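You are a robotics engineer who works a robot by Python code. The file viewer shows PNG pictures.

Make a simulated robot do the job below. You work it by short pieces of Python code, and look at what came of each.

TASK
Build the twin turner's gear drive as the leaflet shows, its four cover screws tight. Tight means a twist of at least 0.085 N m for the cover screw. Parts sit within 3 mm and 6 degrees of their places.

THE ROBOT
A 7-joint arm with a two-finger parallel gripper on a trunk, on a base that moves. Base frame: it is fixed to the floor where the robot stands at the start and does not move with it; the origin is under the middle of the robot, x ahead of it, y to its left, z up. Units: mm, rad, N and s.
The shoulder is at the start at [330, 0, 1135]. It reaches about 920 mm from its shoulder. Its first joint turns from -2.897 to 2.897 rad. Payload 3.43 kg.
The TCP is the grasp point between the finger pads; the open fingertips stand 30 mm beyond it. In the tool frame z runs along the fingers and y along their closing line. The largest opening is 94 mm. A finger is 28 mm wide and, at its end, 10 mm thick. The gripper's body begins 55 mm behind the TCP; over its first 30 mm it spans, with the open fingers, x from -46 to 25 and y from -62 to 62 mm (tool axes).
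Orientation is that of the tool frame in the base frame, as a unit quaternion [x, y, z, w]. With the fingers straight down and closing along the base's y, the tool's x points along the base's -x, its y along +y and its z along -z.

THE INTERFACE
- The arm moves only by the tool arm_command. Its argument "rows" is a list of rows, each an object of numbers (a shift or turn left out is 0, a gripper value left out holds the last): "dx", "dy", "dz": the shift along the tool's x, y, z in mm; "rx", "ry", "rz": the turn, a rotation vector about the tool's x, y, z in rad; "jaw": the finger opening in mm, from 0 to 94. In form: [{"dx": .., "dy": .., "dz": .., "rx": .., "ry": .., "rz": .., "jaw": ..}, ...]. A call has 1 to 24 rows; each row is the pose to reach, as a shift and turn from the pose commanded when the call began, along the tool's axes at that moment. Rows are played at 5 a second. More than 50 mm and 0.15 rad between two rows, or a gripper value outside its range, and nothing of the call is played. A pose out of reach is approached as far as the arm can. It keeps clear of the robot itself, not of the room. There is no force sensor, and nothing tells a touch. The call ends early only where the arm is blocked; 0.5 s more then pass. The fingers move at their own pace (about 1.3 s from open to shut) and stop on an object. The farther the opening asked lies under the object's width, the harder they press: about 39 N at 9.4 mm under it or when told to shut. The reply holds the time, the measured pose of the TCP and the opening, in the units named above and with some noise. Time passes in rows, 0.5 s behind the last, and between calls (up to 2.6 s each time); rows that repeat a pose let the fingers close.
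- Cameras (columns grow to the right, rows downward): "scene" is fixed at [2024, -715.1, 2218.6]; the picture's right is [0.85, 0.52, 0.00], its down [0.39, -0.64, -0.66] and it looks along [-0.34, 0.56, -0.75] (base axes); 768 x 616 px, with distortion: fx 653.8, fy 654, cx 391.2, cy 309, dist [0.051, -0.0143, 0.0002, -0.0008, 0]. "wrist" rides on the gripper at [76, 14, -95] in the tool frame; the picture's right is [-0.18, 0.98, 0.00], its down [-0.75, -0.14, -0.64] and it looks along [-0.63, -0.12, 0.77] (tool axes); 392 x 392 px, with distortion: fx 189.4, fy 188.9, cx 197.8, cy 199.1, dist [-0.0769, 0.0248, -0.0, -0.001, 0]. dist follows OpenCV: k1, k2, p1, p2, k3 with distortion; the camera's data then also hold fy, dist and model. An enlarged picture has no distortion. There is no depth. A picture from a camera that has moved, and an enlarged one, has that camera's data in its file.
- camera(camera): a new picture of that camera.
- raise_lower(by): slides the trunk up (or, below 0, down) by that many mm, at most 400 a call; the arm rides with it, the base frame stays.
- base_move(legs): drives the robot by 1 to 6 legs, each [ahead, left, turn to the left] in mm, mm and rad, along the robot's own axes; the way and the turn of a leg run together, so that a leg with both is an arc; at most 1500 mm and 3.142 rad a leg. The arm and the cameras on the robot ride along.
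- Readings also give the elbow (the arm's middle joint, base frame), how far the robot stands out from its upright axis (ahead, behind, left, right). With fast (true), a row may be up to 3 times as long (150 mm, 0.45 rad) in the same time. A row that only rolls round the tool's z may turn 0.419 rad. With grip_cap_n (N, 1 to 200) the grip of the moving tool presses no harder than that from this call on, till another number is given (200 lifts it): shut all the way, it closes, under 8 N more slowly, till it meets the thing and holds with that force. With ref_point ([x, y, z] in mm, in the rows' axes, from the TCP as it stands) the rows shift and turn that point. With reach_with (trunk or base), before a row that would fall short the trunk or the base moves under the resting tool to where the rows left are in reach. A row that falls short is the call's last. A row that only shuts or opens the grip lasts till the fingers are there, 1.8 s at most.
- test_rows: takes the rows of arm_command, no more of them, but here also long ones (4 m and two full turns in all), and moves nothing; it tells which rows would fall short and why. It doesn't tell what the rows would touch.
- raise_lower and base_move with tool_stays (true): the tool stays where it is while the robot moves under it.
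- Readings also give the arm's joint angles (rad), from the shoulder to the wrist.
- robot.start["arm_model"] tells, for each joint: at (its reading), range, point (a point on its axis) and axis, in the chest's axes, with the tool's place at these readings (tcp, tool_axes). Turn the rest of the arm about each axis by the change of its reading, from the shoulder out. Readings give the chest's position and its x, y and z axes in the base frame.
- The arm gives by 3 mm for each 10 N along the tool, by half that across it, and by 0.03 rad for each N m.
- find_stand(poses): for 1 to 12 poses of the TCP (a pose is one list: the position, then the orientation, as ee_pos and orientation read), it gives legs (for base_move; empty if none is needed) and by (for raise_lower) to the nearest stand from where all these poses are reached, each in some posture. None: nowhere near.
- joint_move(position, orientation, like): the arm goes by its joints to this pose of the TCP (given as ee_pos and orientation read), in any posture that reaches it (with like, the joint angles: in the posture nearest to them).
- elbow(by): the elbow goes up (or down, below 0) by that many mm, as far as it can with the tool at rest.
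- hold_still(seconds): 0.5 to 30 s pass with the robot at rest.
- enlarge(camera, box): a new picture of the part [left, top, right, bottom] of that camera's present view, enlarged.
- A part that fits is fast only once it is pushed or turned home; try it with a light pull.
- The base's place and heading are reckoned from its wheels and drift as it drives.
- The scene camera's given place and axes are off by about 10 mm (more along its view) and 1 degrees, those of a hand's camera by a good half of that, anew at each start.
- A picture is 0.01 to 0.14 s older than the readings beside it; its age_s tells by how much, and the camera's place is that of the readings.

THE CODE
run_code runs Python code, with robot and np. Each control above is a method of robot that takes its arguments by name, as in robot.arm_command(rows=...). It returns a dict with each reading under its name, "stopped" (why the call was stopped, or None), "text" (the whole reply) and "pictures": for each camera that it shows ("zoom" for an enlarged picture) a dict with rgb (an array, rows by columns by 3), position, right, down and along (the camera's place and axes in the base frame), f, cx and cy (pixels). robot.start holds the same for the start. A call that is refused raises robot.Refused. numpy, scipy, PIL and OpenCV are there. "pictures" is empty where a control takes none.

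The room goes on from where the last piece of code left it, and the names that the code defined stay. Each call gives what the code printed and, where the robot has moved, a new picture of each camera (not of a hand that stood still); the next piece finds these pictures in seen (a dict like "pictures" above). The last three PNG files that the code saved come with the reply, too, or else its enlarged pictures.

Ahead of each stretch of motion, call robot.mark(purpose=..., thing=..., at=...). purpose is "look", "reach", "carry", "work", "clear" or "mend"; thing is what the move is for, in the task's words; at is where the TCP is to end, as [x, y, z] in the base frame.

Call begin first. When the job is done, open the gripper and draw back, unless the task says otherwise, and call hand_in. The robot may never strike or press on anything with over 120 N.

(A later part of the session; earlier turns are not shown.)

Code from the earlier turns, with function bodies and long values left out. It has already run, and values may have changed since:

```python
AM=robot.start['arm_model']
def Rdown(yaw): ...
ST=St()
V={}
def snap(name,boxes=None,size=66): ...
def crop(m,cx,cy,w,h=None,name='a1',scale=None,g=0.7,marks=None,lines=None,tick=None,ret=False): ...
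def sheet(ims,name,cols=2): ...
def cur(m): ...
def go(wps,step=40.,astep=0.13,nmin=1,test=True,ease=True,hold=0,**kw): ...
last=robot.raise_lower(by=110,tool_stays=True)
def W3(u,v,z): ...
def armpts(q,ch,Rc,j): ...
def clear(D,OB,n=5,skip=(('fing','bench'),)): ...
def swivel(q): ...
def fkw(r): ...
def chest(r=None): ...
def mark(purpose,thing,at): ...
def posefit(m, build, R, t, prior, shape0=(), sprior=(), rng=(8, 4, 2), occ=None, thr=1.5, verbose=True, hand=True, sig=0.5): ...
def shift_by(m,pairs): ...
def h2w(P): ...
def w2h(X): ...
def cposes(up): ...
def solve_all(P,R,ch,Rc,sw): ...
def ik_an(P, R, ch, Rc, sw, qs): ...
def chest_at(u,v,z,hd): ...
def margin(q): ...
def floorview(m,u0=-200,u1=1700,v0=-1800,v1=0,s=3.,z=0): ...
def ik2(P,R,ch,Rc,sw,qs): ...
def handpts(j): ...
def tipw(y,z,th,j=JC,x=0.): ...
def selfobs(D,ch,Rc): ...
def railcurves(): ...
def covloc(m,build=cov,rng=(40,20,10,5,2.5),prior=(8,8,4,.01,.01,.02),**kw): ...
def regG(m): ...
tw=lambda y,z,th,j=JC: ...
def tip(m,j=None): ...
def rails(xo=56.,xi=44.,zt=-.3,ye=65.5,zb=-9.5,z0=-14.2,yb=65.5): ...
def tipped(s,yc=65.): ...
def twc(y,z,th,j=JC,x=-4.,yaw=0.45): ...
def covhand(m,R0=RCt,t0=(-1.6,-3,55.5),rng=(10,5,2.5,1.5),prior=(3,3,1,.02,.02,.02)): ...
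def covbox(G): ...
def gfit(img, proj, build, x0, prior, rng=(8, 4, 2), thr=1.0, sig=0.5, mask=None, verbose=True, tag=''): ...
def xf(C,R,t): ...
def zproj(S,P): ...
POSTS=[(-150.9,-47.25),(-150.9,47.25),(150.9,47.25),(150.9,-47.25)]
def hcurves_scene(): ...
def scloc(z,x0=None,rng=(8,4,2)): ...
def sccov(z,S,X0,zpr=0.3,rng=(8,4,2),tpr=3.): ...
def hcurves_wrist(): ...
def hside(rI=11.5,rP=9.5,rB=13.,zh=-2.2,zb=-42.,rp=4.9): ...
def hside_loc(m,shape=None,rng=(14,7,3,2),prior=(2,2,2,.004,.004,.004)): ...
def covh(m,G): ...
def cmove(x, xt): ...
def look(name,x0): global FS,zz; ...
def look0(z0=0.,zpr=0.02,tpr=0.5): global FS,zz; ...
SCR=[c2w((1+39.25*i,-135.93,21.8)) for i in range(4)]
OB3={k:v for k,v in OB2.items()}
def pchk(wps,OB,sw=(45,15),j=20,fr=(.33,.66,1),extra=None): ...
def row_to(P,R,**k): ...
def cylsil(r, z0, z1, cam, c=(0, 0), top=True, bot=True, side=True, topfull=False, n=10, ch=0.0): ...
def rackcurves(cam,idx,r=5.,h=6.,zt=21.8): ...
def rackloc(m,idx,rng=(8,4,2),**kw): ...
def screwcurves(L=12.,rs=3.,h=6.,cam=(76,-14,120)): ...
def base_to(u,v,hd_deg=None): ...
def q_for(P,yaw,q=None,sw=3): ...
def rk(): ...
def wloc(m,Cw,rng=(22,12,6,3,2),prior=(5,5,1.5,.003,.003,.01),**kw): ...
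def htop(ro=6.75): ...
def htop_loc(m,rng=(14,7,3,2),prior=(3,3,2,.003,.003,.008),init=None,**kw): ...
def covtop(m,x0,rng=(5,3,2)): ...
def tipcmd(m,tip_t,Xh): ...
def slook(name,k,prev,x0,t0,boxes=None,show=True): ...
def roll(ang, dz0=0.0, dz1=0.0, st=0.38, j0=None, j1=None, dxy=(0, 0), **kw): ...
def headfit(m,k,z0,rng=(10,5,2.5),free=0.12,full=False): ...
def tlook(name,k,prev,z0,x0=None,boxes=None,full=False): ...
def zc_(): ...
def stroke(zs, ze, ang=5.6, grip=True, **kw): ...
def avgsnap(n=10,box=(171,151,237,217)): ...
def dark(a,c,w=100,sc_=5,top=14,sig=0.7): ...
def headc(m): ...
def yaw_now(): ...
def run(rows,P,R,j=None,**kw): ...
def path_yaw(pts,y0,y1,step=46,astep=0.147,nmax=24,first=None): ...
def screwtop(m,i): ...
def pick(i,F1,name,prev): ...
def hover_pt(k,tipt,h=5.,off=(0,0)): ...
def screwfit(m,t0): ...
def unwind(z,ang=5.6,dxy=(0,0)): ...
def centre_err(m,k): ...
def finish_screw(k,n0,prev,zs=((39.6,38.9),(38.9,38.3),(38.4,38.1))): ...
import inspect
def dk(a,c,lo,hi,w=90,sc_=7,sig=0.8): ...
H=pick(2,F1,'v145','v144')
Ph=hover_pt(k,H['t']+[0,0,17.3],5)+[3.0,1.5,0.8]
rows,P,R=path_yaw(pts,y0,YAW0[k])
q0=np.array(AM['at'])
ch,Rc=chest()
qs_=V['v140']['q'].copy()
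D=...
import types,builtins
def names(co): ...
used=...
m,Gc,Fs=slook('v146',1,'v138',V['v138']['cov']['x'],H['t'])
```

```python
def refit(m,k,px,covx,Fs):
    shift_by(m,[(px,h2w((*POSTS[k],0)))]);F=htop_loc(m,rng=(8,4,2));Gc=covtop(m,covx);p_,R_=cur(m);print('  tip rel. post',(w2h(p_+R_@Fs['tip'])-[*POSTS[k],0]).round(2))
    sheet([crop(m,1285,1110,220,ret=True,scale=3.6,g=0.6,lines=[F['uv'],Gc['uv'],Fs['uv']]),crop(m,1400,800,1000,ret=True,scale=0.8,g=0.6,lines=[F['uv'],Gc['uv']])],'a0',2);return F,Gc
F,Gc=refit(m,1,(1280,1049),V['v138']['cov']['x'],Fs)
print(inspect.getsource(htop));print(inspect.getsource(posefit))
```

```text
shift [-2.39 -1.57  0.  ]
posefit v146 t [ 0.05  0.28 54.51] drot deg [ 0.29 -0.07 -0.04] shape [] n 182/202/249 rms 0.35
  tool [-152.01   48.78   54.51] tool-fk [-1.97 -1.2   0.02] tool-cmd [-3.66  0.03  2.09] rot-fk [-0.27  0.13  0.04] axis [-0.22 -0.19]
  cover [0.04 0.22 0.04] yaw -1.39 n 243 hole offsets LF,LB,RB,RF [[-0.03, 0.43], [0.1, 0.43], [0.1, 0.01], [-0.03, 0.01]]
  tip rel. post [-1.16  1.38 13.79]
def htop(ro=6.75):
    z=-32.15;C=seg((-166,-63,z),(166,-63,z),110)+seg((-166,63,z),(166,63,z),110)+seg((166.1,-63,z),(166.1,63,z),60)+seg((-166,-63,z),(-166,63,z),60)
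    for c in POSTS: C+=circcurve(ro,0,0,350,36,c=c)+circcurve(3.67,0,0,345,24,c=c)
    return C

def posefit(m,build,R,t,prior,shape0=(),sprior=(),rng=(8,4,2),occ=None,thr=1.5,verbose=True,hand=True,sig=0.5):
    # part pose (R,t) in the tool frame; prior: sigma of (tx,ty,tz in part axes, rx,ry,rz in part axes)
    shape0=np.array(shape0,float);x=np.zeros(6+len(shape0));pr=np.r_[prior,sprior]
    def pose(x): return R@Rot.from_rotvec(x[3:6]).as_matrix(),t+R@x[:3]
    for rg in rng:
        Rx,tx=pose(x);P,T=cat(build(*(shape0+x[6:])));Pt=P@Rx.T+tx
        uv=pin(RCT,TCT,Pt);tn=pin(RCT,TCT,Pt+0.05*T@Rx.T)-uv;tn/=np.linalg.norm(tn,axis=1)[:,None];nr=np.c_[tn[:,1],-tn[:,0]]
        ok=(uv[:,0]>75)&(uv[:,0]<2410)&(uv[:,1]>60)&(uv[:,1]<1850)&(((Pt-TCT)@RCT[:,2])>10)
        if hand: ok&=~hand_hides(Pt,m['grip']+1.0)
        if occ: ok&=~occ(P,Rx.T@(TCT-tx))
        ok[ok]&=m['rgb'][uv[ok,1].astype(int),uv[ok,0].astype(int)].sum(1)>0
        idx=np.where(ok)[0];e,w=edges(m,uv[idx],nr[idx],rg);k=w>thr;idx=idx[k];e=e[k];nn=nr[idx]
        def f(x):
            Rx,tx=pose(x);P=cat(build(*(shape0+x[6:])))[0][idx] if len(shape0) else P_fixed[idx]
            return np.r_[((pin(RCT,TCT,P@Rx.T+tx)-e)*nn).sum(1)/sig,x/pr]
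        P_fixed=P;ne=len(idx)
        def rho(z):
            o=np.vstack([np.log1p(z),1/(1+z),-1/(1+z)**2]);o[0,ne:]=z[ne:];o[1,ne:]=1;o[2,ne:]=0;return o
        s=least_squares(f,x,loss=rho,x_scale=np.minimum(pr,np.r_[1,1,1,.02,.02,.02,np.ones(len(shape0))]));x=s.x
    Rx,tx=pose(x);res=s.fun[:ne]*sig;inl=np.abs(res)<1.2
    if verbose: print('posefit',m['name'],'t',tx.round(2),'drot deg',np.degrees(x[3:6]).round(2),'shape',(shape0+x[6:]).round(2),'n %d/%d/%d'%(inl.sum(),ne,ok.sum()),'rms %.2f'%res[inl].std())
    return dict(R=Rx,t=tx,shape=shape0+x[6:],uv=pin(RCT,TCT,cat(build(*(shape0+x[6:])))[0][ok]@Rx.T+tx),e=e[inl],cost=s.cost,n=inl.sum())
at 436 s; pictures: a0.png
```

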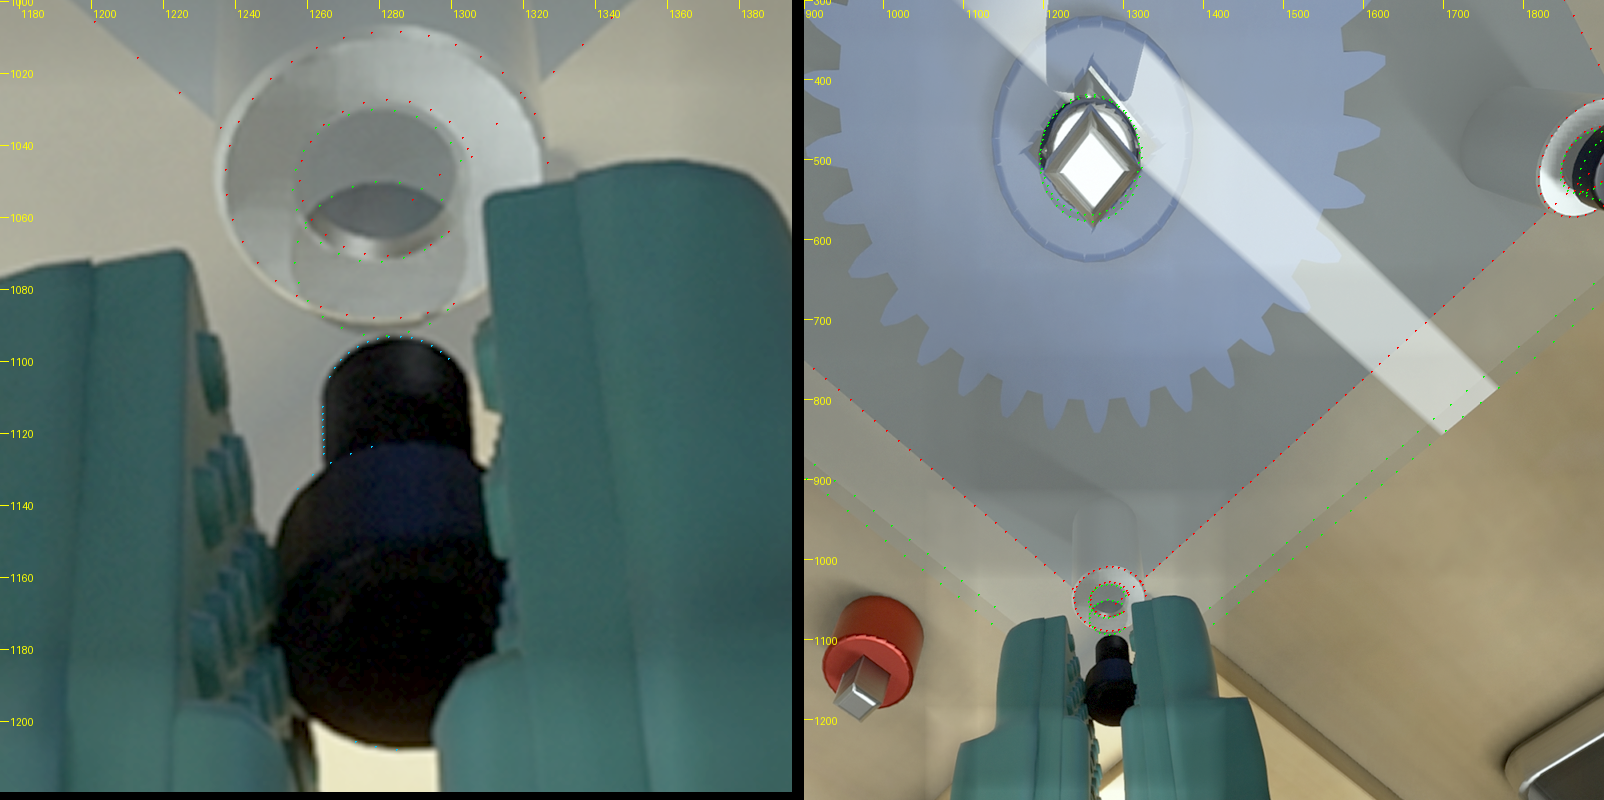

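```python
import io,contextlib
def htop_best(m,init,grid=2.5):
    best=None;base=m['fk'][0]+V[init]['tool'][0]-V[init]['fk'][0];Rb_=V[init]['tool'][1]@V[init]['fk'][1].T@m['fk'][1]
    alt=m['cmd'][0]+V[init]['tool'][0]-V[init]['cmd'][0]
    for p_ in [base,alt]+[base+[a_*grid,b_*grid,0] for a_,b_ in ((1,0),(-1,0),(0,1),(0,-1))]:
        m['tool']=(p_,Rb_);buf=io.StringIO()
        with contextlib.redirect_stdout(buf): F=htop_loc(m,rng=(9,5,2.5))
        if best is None or F['n']>best[0]['n']: best=(F,m['tool'],buf.getvalue())
    m['tool']=best[1];print(best[2],end='');return best[0]
def slook(name,k,prev,x0,t0,boxes=None,show=True):
    m=snap(name,boxes);F=htop_best(m,prev);Gc=covtop(m,x0);Fs=screwfit(m,t0);m['cov']=Gc
    p,R=cur(m);print('  tip rel. post',(w2h(p+R@Fs['tip'])-[*POSTS[k],0]).round(2))
    if show: sheet([crop(m,1285,1110,220,ret=True,scale=3.6,g=0.6),crop(m,1285,1110,220,ret=True,scale=3.6,g=0.6,lines=[F['uv'],Gc['uv'],Fs['uv']])],'a0',2)
    return m,Gc,Fs
def tlook(name,k,prev,z0,x0=None,boxes=None,full=False):
    m=snap(name,boxes);F=htop_best(m,prev);H=headfit(m,k,z0,full=full);L=[F['uv'],H['uv']]
    if x0 is not None: m['cov']=covtop(m,x0);L.append(m['cov']['uv'])
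    c=H['uv'].mean(0);m['head']=H
    sheet([crop(m,*c,170,ret=True,scale=4.4,g=0.45),crop(m,*c,170,ret=True,scale=4.4,g=0.45,lines=L)],'a0',2);return m
CX=Gc['x'];TIP=Fs['tip']
Pn=tipcmd(m,TIP,(POSTS[1][0]+0.05,POSTS[1][1]+0.15,7.9));print((Pn-ST.p).round(2))
go([(Pn,)],step=4)
m,Gc,Fs=slook('v147',1,'v146',CX,H['t'])
```

```text
[ 0.93 -1.45 -5.89]
 t=436.4 stopped=None fk=[1027.66  171.47  941.03] ee=[1042.0, 189.4, 940.4] fk-cmd=[ 0.08  1.16 -0.  ] rot(mrad,tool)=[0.59 0.51 2.81] grip=8.7 q=[0.534, 1.587, -1.627, 1.042, -1.529, 1.531, -2.791] trunk=[-349.0, 261.0]
posefit v147 t [ 0.64 -1.25 46.93] drot deg [-0.01 -0.21 -0.21] shape [] n 178/201/223 rms 0.38
  tool [-150.12   47.42   46.94] tool-fk [-3.1  -1.4   0.42] tool-cmd [-3.02 -0.23  0.41] rot-fk [-0.22  0.33  0.25] axis [-0.23 -0.27]
  cover [0.05 0.23 0.05] yaw -1.51 n 206 hole offsets LF,LB,RB,RF [[-0.02, 0.46], [0.12, 0.46], [0.12, 0.0], [-0.02, 0.0]]
posefit v147 t [ 0.25  0.06 23.32] drot deg [0.29 0.14 0.  ] shape [] n 29/29/30 rms 0.38
  screw tip in tool [ 0.21 -0.02 40.72]
  tip rel. post [ 0.8  -0.12  6.22]
at 436 s; pictures: scene, wrist, a0.png
```

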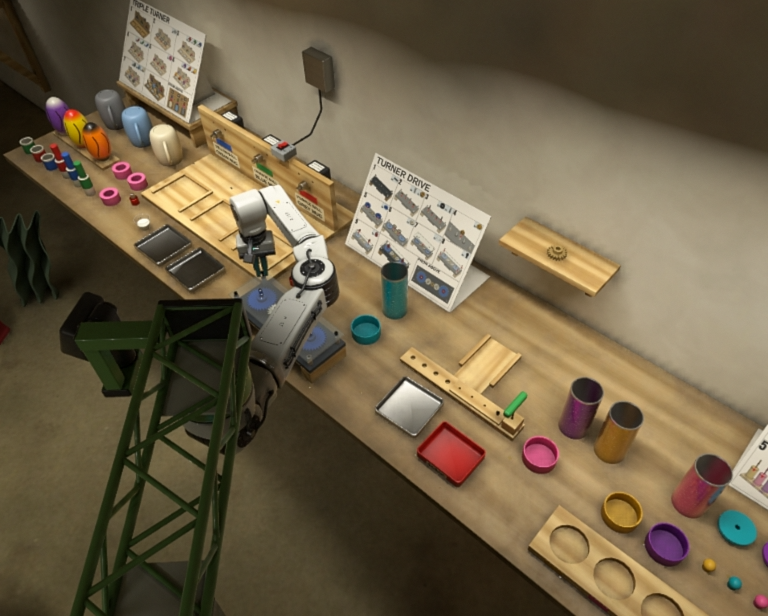

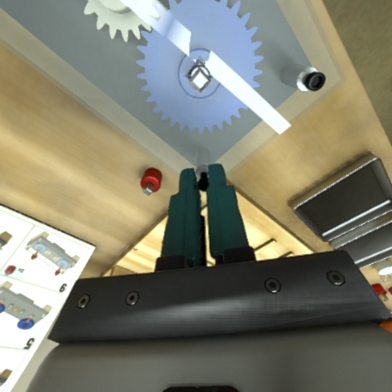

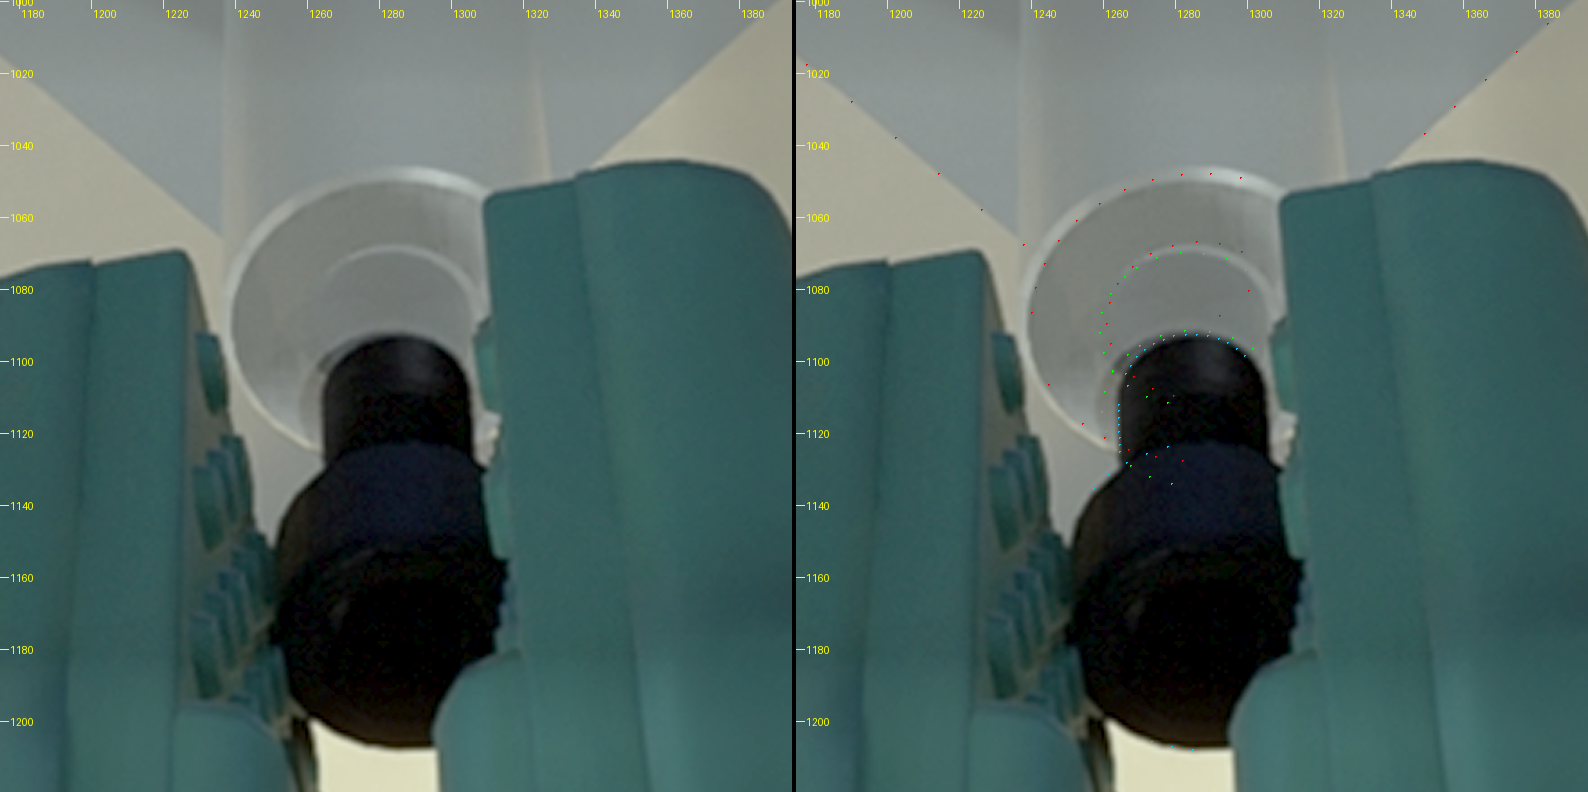

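```python
TIP=Fs['tip']
P1=tipcmd(m,TIP,(POSTS[1][0]+0.1,POSTS[1][1]+0.35,6.0));P2=tipcmd(m,TIP,(POSTS[1][0]+0.1,POSTS[1][1]+0.2,-1.0))
rows=[row_to(P1,ST.R)]+[row_to(P1+(P2-P1)*f,ST.R) for f in (.3,.65,1)] if False else None
go([(P1,None,None,0.9),(P2,None,None,2.5)])
m=tlook('v148',1,'v147',16.6,x0=CX);print(zc_())
```

```text
t=437.6 stopped=None fk=[1026.34  171.73  934.68] ee=[1042.2, 190.7, 934.1] fk-cmd=[-0.64  0.97  0.88] rot(mrad,tool)=[ 0.56 -0.06  1.71] grip=8.7 q=[0.529, 1.578, -1.632, 1.035, -1.534, 1.522, -2.794] trunk=[-349.0, 261.0]
posefit v148 t [-0.39  0.58 40.51] drot deg [0.03 0.08 0.01] shape [] n 170/196/211 rms 0.36
  tool [-150.69   47.86   40.5 ] tool-fk [-2.24 -1.12  0.32] tool-cmd [-2.87 -0.15  1.2 ] rot-fk [-0.27  0.25  0.24] axis [-0.18 -0.29]
  head top rel. post [ 0.2   0.16 17.12] in tool [ 0.25  0.23 23.39] n 9
  cover [0.06 0.22 0.06] yaw -1.59 n 198 hole offsets LF,LB,RB,RF [[-0.01, 0.46], [0.14, 0.46], [0.14, -0.02], [-0.01, -0.02]]
39.30245726366729
at 438 s; pictures: scene, wrist, a0.png
```

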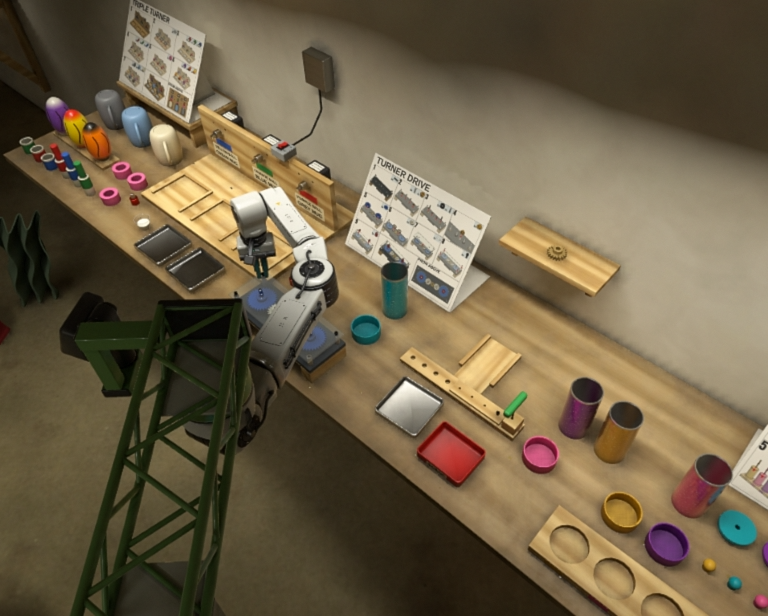

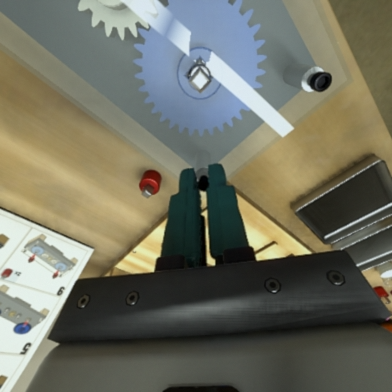

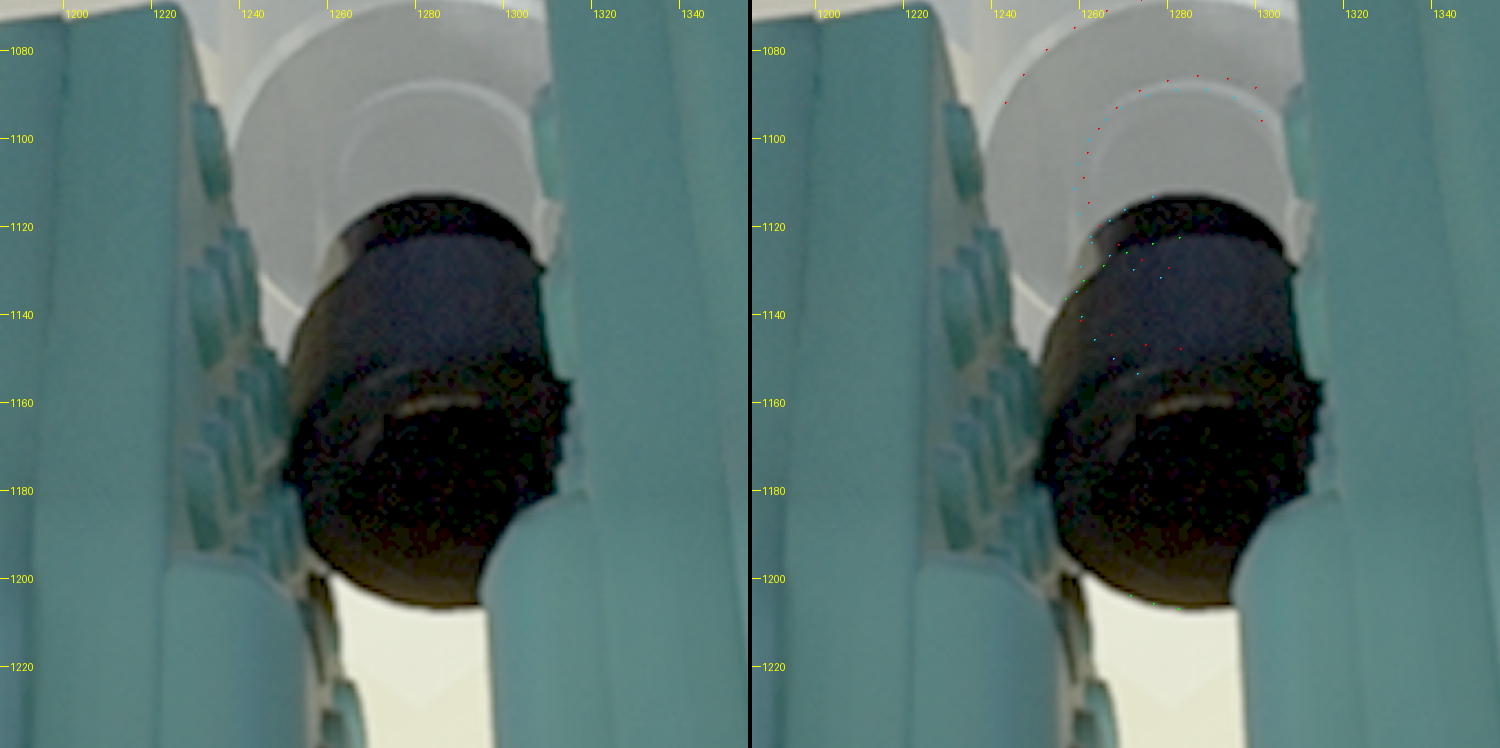

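```python
mark('work','cover screw (third), turn in at the left-back post',ST.p-[0,0,1.5])
stroke(39.0,38.3,grip=False)
m=tlook('v149',1,'v148',15.8,x0=CX)
```

```text
t=441.2 stopped=None fk=[1028.16  171.91  934.15] ee=[1041.2, 190.4, 933.1] fk-cmd=[1.19 1.14 1.35] rot(mrad,tool)=[0.94 4.32 7.55] grip=8.7 q=[0.525, 1.604, -1.679, 1.031, -1.489, 1.499, 2.808] trunk=[-349.0, 261.0]
posefit v149 t [ 1.93 -0.87 39.78] drot deg [-0.27  0.09  0.04] shape [] n 156/187/212 rms 0.36
  tool [-150.92   47.41   39.78] tool-fk [-4.38 -1.68  0.13] tool-cmd [-3.19 -0.54  1.48] rot-fk [-0.02  0.11  0.2 ] axis [0.14 0.02]
  head top rel. post [ 0.04  0.08 15.98] in tool [-0.    0.09 23.8 ] n 8
  cover [0.08 0.1  0.08] yaw -1.76 n 219 hole offsets LF,LB,RB,RF [[0.0, 0.36], [0.17, 0.36], [0.17, -0.17], [0.0, -0.17]]
at 441 s; pictures: scene, wrist, a0.png
```

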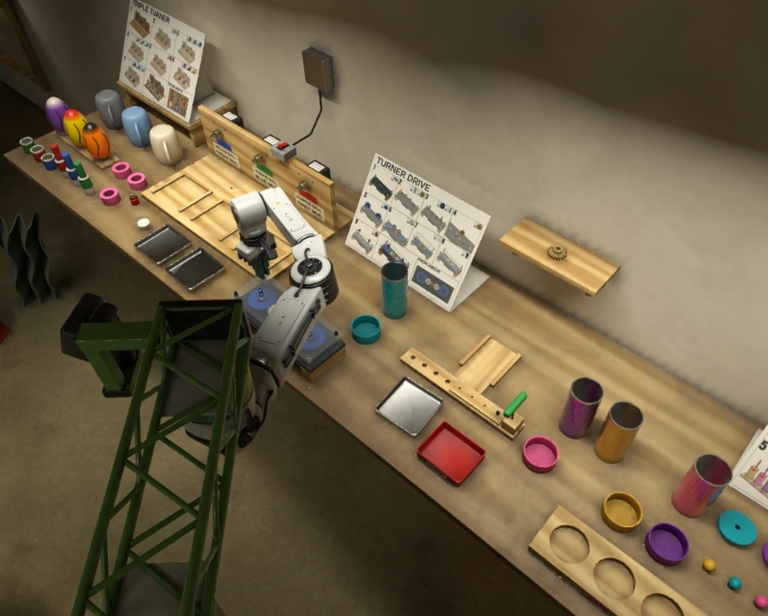

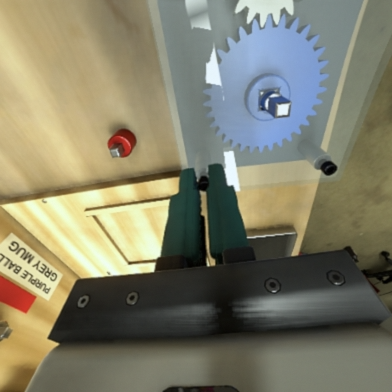

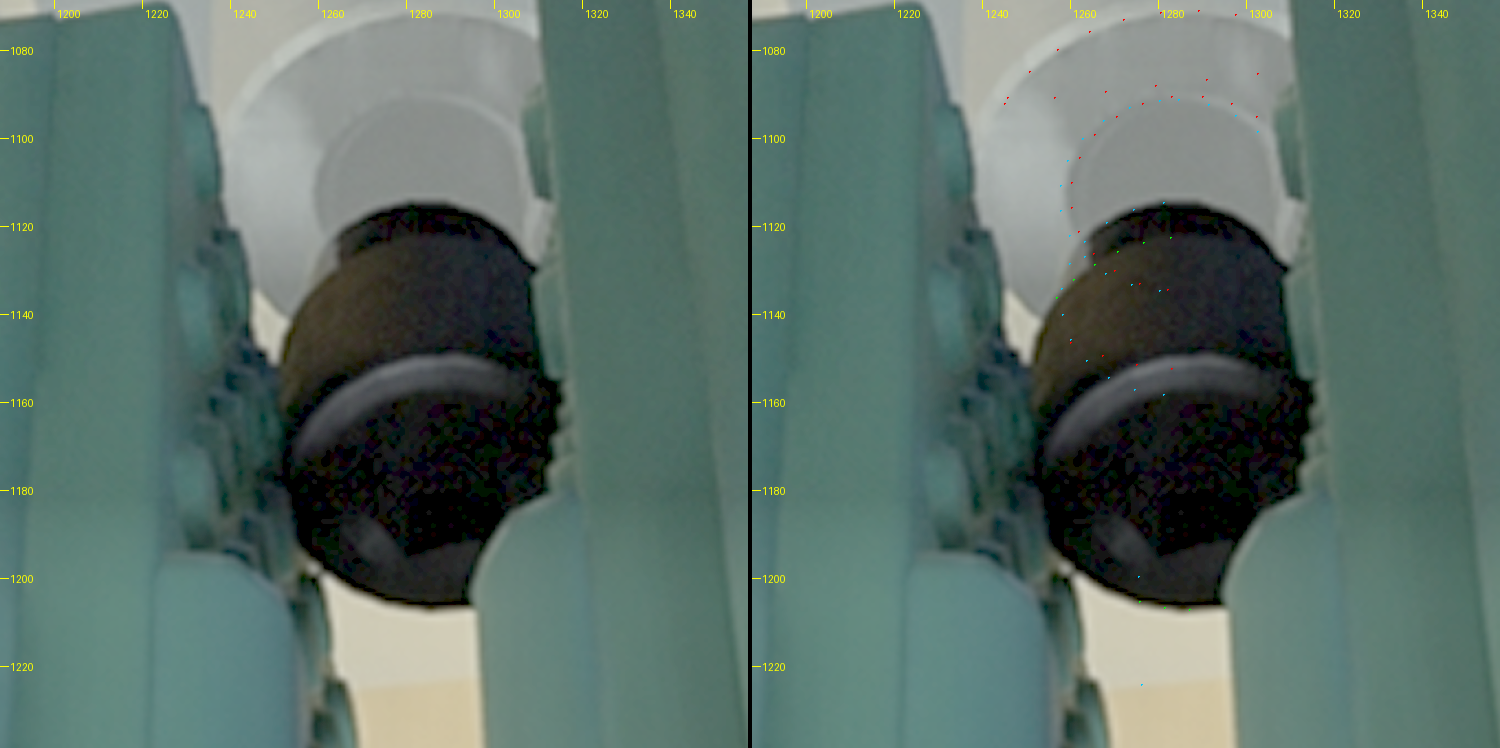

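```python
unwind(39.2);stroke(39.2,38.4)
m=tlook('v150',1,'v149',15.0)
```

```text
t=445.4 stopped=None fk=[1027.53  172.73  934.77] ee=[1042.2, 192.7, 934.1] fk-cmd=[0.55 1.97 1.07] rot(mrad,tool)=[-4.11 -3.91  4.26] grip=17.9 q=[0.531, 1.583, -1.637, 1.033, -1.524, 1.515, -2.796] trunk=[-349.0, 261.0]
 t=449.8 stopped=None fk=[1026.96  174.22  932.83] ee=[1040.4, 191.1, 932.3] fk-cmd=[-0.01  3.45 -0.07] rot(mrad,tool)=[ 4.48 -4.38  6.37] grip=8.5 q=[0.529, 1.604, -1.681, 1.038, -1.489, 1.487, 2.81] trunk=[-349.0, 261.0]
posefit v150 t [ 0.04  0.39 38.97] drot deg [ 0.13  0.06 -0.03] shape [] n 160/186/211 rms 0.37
  tool [-151.91   47.32   38.97] tool-fk [-4.17 -3.88  0.64] tool-cmd [-4.18 -0.42  0.57] rot-fk [-0.16  0.07  0.23] axis [-0.3   0.06]
  head top rel. post [ 0.04  0.11 15.11] in tool [ 1.18  0.06 23.85] n 7
at 450 s; pictures: scene, wrist, a0.png
```

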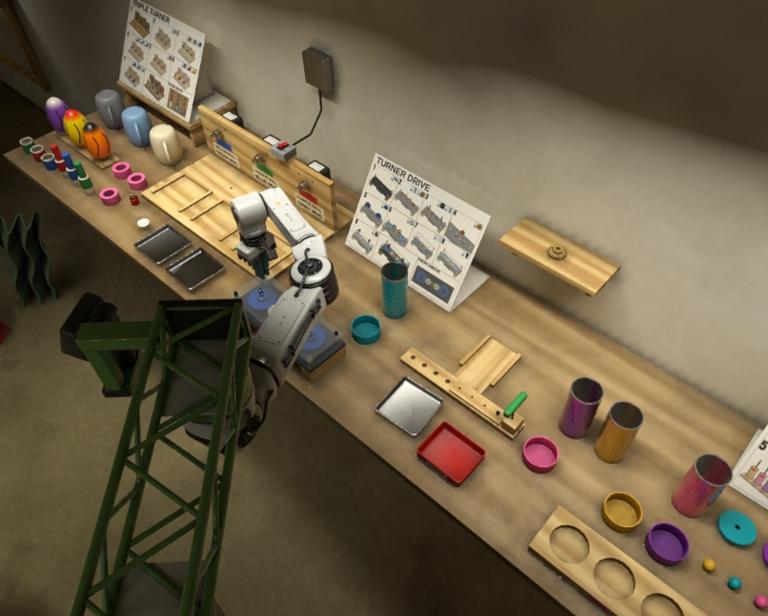

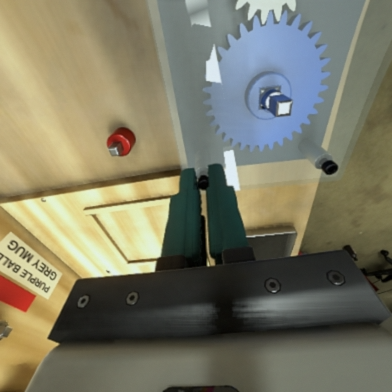

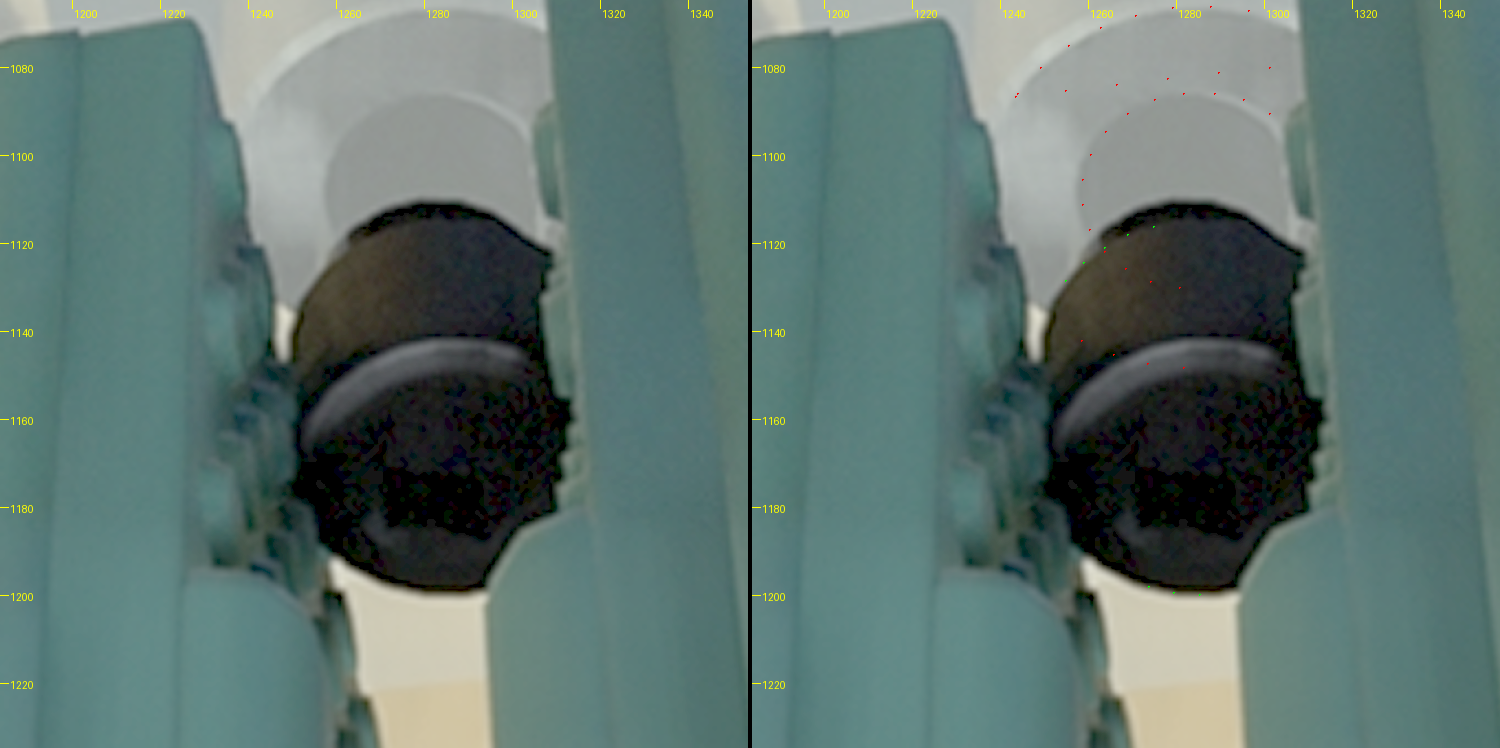

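```python
for i_,(za_,zb_) in enumerate(((38.6,37.9),(38.0,37.3),(37.5,37.2))):
    unwind(za_,dxy=(0.5,-0.35) if i_==0 else (0,0));stroke(za_,zb_)
ma=tlook('v151',1,'v150',12.4);ma['avg']=avgsnap(8)
```

```text
t=454.1 stopped=None fk=[1028.69  172.89  932.74] ee=[1042.8, 190.9, 932.8] fk-cmd=[ 1.3   2.57 -0.36] rot(mrad,tool)=[-3.93 -2.62  1.26] grip=18.4 q=[0.536, 1.581, -1.639, 1.044, -1.525, 1.513, -2.793] trunk=[-349.0, 261.0]
 t=458.3 stopped=None fk=[1027.57  171.09  931.28] ee=[1042.9, 190.4, 932.0] fk-cmd=[ 0.18  0.77 -1.12] rot(mrad,tool)=[2.16 3.82 2.29] grip=8.5 q=[0.527, 1.656, -1.714, 1.04, -1.428, 1.494, 2.803] trunk=[-349.0, 261.0]
 t=462.5 stopped=None fk=[1026.18  171.31  931.95] ee=[1041.5, 190.3, 931.4] fk-cmd=[-1.21  1.   -0.55] rot(mrad,tool)=[ 0.31 -0.01  0.6 ] grip=18.3 q=[0.529, 1.611, -1.627, 1.035, -1.508, 1.543, -2.796] trunk=[-326.0, 284.0]
 t=466.6 stopped=None fk=[1027.4   171.42  931.86] ee=[1041.6, 190.4, 930.0] fk-cmd=[0.01 1.1  0.06] rot(mrad,tool)=[ 4.72 -1.5   4.85] grip=8.9 q=[0.529, 1.63, -1.691, 1.042, -1.463, 1.494, 2.81] trunk=[-326.0, 284.0]
 t=470.9 stopped=None fk=[1028.13  171.22  933.66] ee=[1043.2, 190.5, 931.0] fk-cmd=[0.75 0.9  1.66] rot(mrad,tool)=[-1.9  -3.11  0.37] grip=17.7 q=[0.534, 1.599, -1.628, 1.042, -1.517, 1.532, -2.794] trunk=[-334.0, 276.0]
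 t=475.0 stopped=None fk=[1027.4   172.66  930.96] ee=[1041.9, 190.1, 931.3] fk-cmd=[ 0.01  2.34 -0.74] rot(mrad,tool)=[ 3.75 -3.12  7.26] grip=8.4 q=[0.531, 1.656, -1.721, 1.045, -1.424, 1.48, 2.808] trunk=[-334.0, 276.0]
posefit v151 t [-0.61  0.52 37.61] drot deg [-0.02 -0.01 -0.01] shape [] n 165/186/206 rms 0.42
  tool [-150.68   47.5    37.61] tool-fk [-3.36 -2.4   1.15] tool-cmd [-3.35 -0.06  0.41] rot-fk [-0.15  0.08  0.24] axis [-0.24  0.04]
  head top rel. post [ 0.02  0.12 12.38] in tool [-0.1   0.14 25.23] n 8
at 475 s; pictures: scene, wrist, a0.png
```

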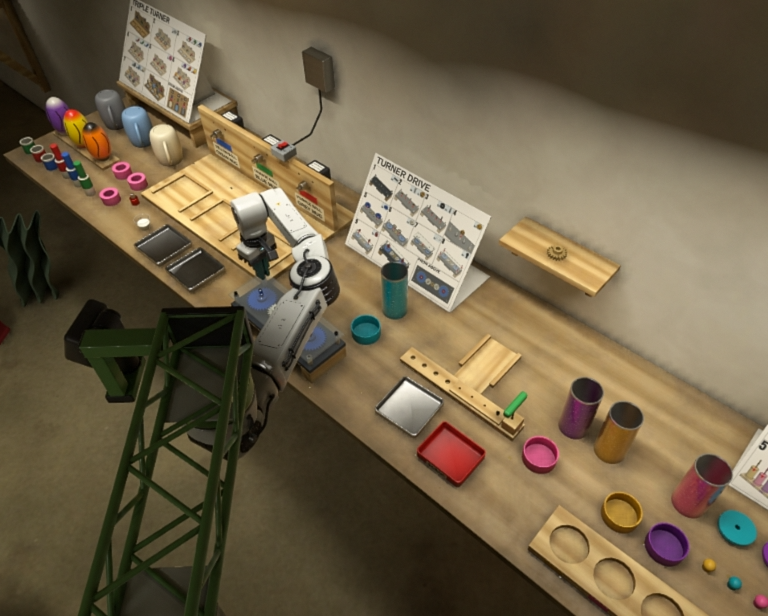

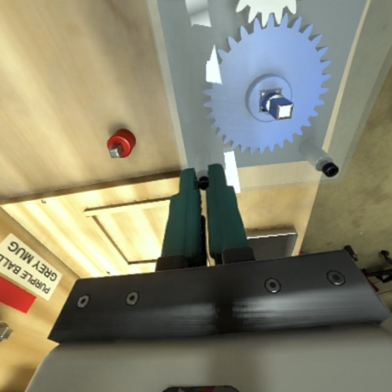

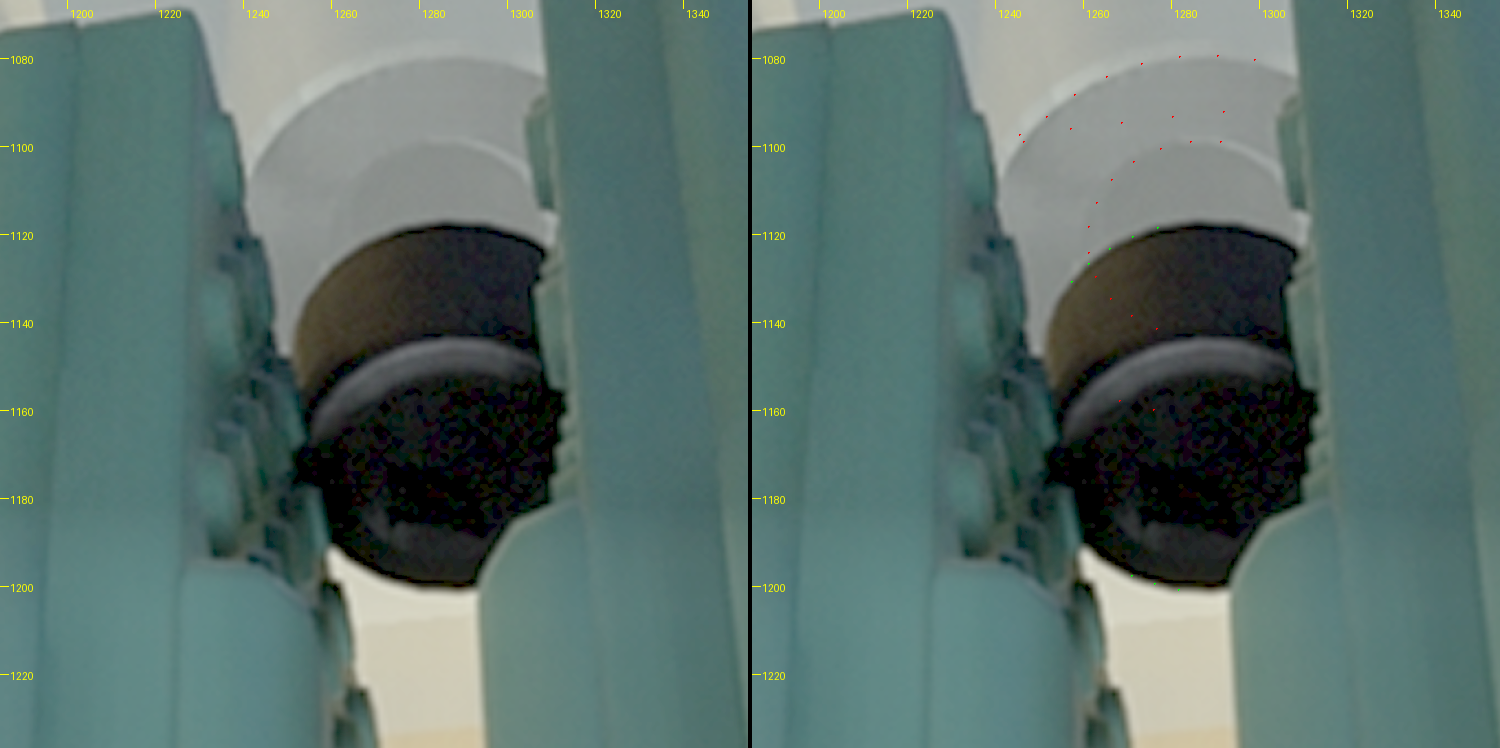

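```python
unwind(37.3);stroke(37.3,37.2,5.08)
mb=tlook('v152',1,'v151',12.);mb['avg']=avgsnap(8)
stroke(37.2,37.2,0.52,grip=False)
mc=tlook('v153',1,'v151',12.);mc['avg']=avgsnap(8)
sheet([dark(m_['avg'],headc(m_),top=22) for m_ in (ma,mb,mc)],'a1',3)
```

```text
t=479.0 stopped=None fk=[1027.21  171.78  930.29] ee=[1042.1, 189.9, 930.9] fk-cmd=[-0.18  1.46 -1.51] rot(mrad,tool)=[-1.5  -1.72 -3.19] grip=18.3 q=[0.534, 1.607, -1.632, 1.042, -1.508, 1.534, -2.798] trunk=[-329.0, 281.0]
 t=483.3 stopped=None fk=[1027.16  172.88  930.89] ee=[1041.7, 190.2, 930.8] fk-cmd=[-0.22  2.57 -0.81] rot(mrad,tool)=[ 5.36 -4.48 -1.32] grip=8.9 q=[0.531, 1.644, -1.705, 1.044, -1.44, 1.485, 2.281] trunk=[-329.0, 281.0]
posefit v152 t [ 0.3  -0.25 37.19] drot deg [-0.14  0.03  0.14] shape [] n 147/166/202 rms 0.34
  tool [-150.8    47.23   37.18] tool-fk [-3.3  -2.86  0.8 ] tool-cmd [-3.52 -0.29 -0.02] rot-fk [-0.01  0.02  0.09] axis [-0.4  0.1]
  head top rel. post [-0.01 -0.01 11.79] in tool [ 0.04  0.07 25.4 ] n 10
 t=484.5 stopped=None fk=[1028.23  172.94  931.43] ee=[1043.7, 189.6, 929.8] fk-cmd=[ 0.84  2.62 -0.27] rot(mrad,tool)=[ 0.95 -1.43  1.95] grip=8.3 q=[0.529, 1.655, -1.724, 1.042, -1.421, 1.48, 2.801] trunk=[-329.0, 281.0]
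posefit v153 t [-0.81  0.01 37.05] drot deg [-0.02  0.05  0.04] shape [] n 161/180/201 rms 0.41
  tool [-149.81   47.62   37.05] tool-fk [-3.32 -2.74  0.12] tool-cmd [-2.48 -0.12 -0.15] rot-fk [-0.13  0.03  0.2 ] axis [-0.08 -0.09]
  head top rel. post [ 0.01  0.09 11.87] in tool [-1.05  0.18 25.18] n 8
at 485 s; pictures: scene, wrist, a0.png, a1.png
```

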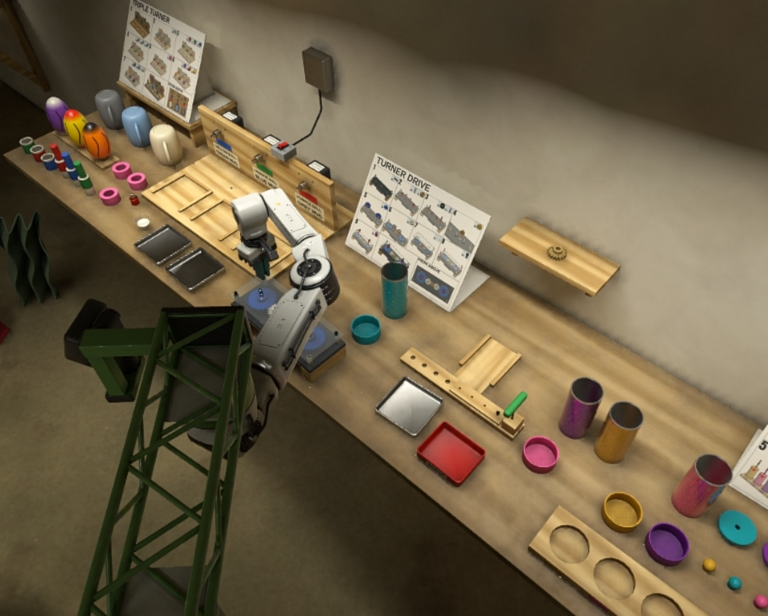

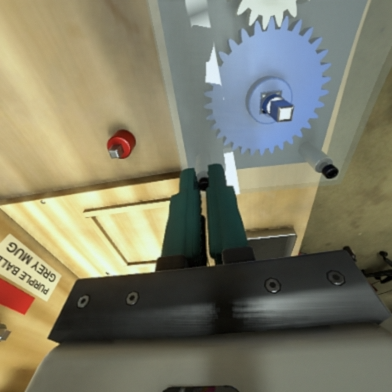

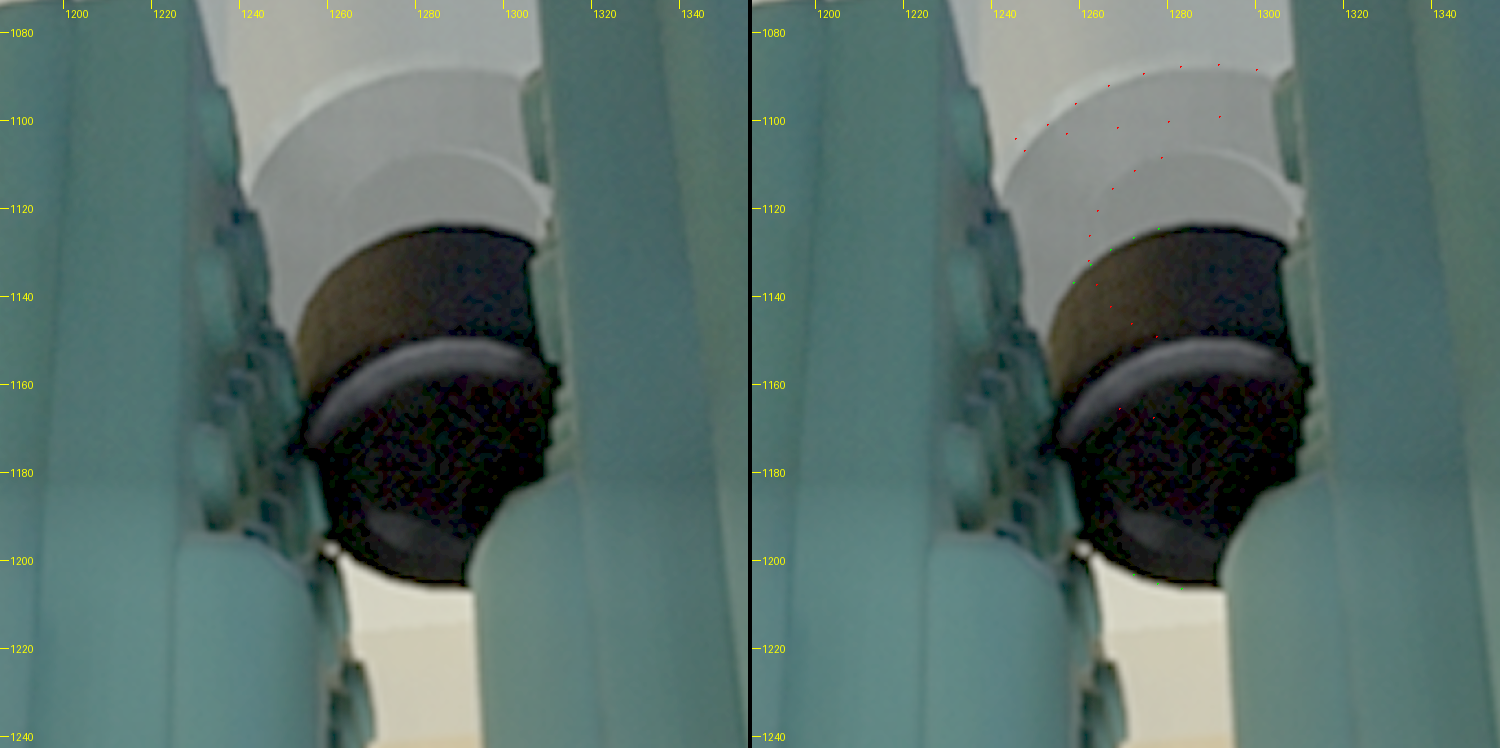

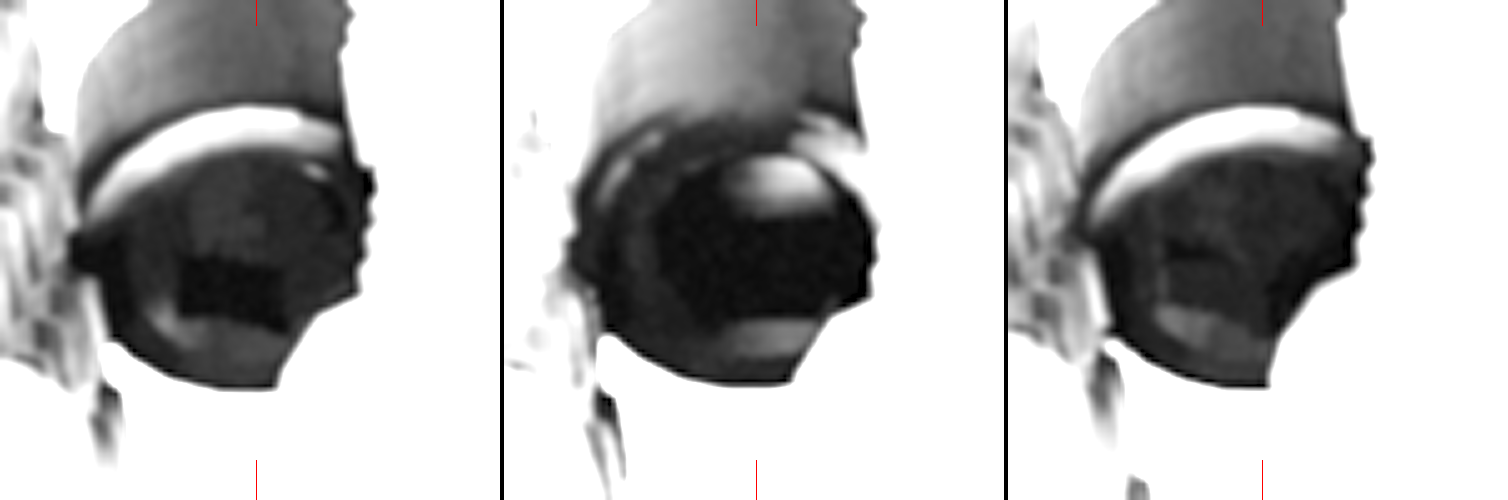

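```python
y0=yaw_now();y0-=360*(y0>0);print(y0)
H_=SCR[3]+[0,0,46]
pts=[(ST.p+[0,0,22],11),(W3(-95,62,985),None),(W3(230,80,985),None),(H_+[-60,0,55],None),(H_+[0,0,14],30),(H_,10)]
rows,P,R=path_yaw(pts,y0,-9.6,first=[dict(jaw=20.)]);print(len(rows))
mark('reach','cover screw (fourth) in the rack',SCR[3]+[0,0,24])
run(rows,P,R,20.)
m=snap('v154');F=rackloc(m,(3,),rng=(14,7,3,2));F1=screwtop(m,3);print(F1['t'].round(2))
crop(m,1285,1150,600,name='a0',g=0.6,lines=[F['uv'],F1['uv']])
```

```text
-188.35636527326102
23
 t=490.1 stopped=None fk=[1766.12  150.68  878.37] ee=[1780.1, 146.6, 878.3] fk-cmd=[ 0.21 -2.26 -3.73] rot(mrad,tool)=[-1.4   1.   -1.63] grip=20.3 q=[1.841, 1.52, -1.639, 1.059, -1.581, 1.485, -1.602] trunk=[-329.0, 281.0]
posefit v154 t [118.98 136.6   64.12] drot deg [ 0.18 -0.   -0.1 ] shape [] n 93/95/100 rms 0.32
  tool [591.3 161.4 878.5] tool-fk [0.32 1.86 0.16] tool-cmd [ 0.53 -0.4  -3.57] rot-fk [-0.17  0.03  0.1 ]
posefit v154 t [ 0.62  0.35 42.43] drot deg [-0.02 -0.15 -0.  ] shape [] n 47/49/74 rms 0.55
[ 0.62  0.35 42.43]
at 490 s; pictures: scene, wrist, a0.png
```

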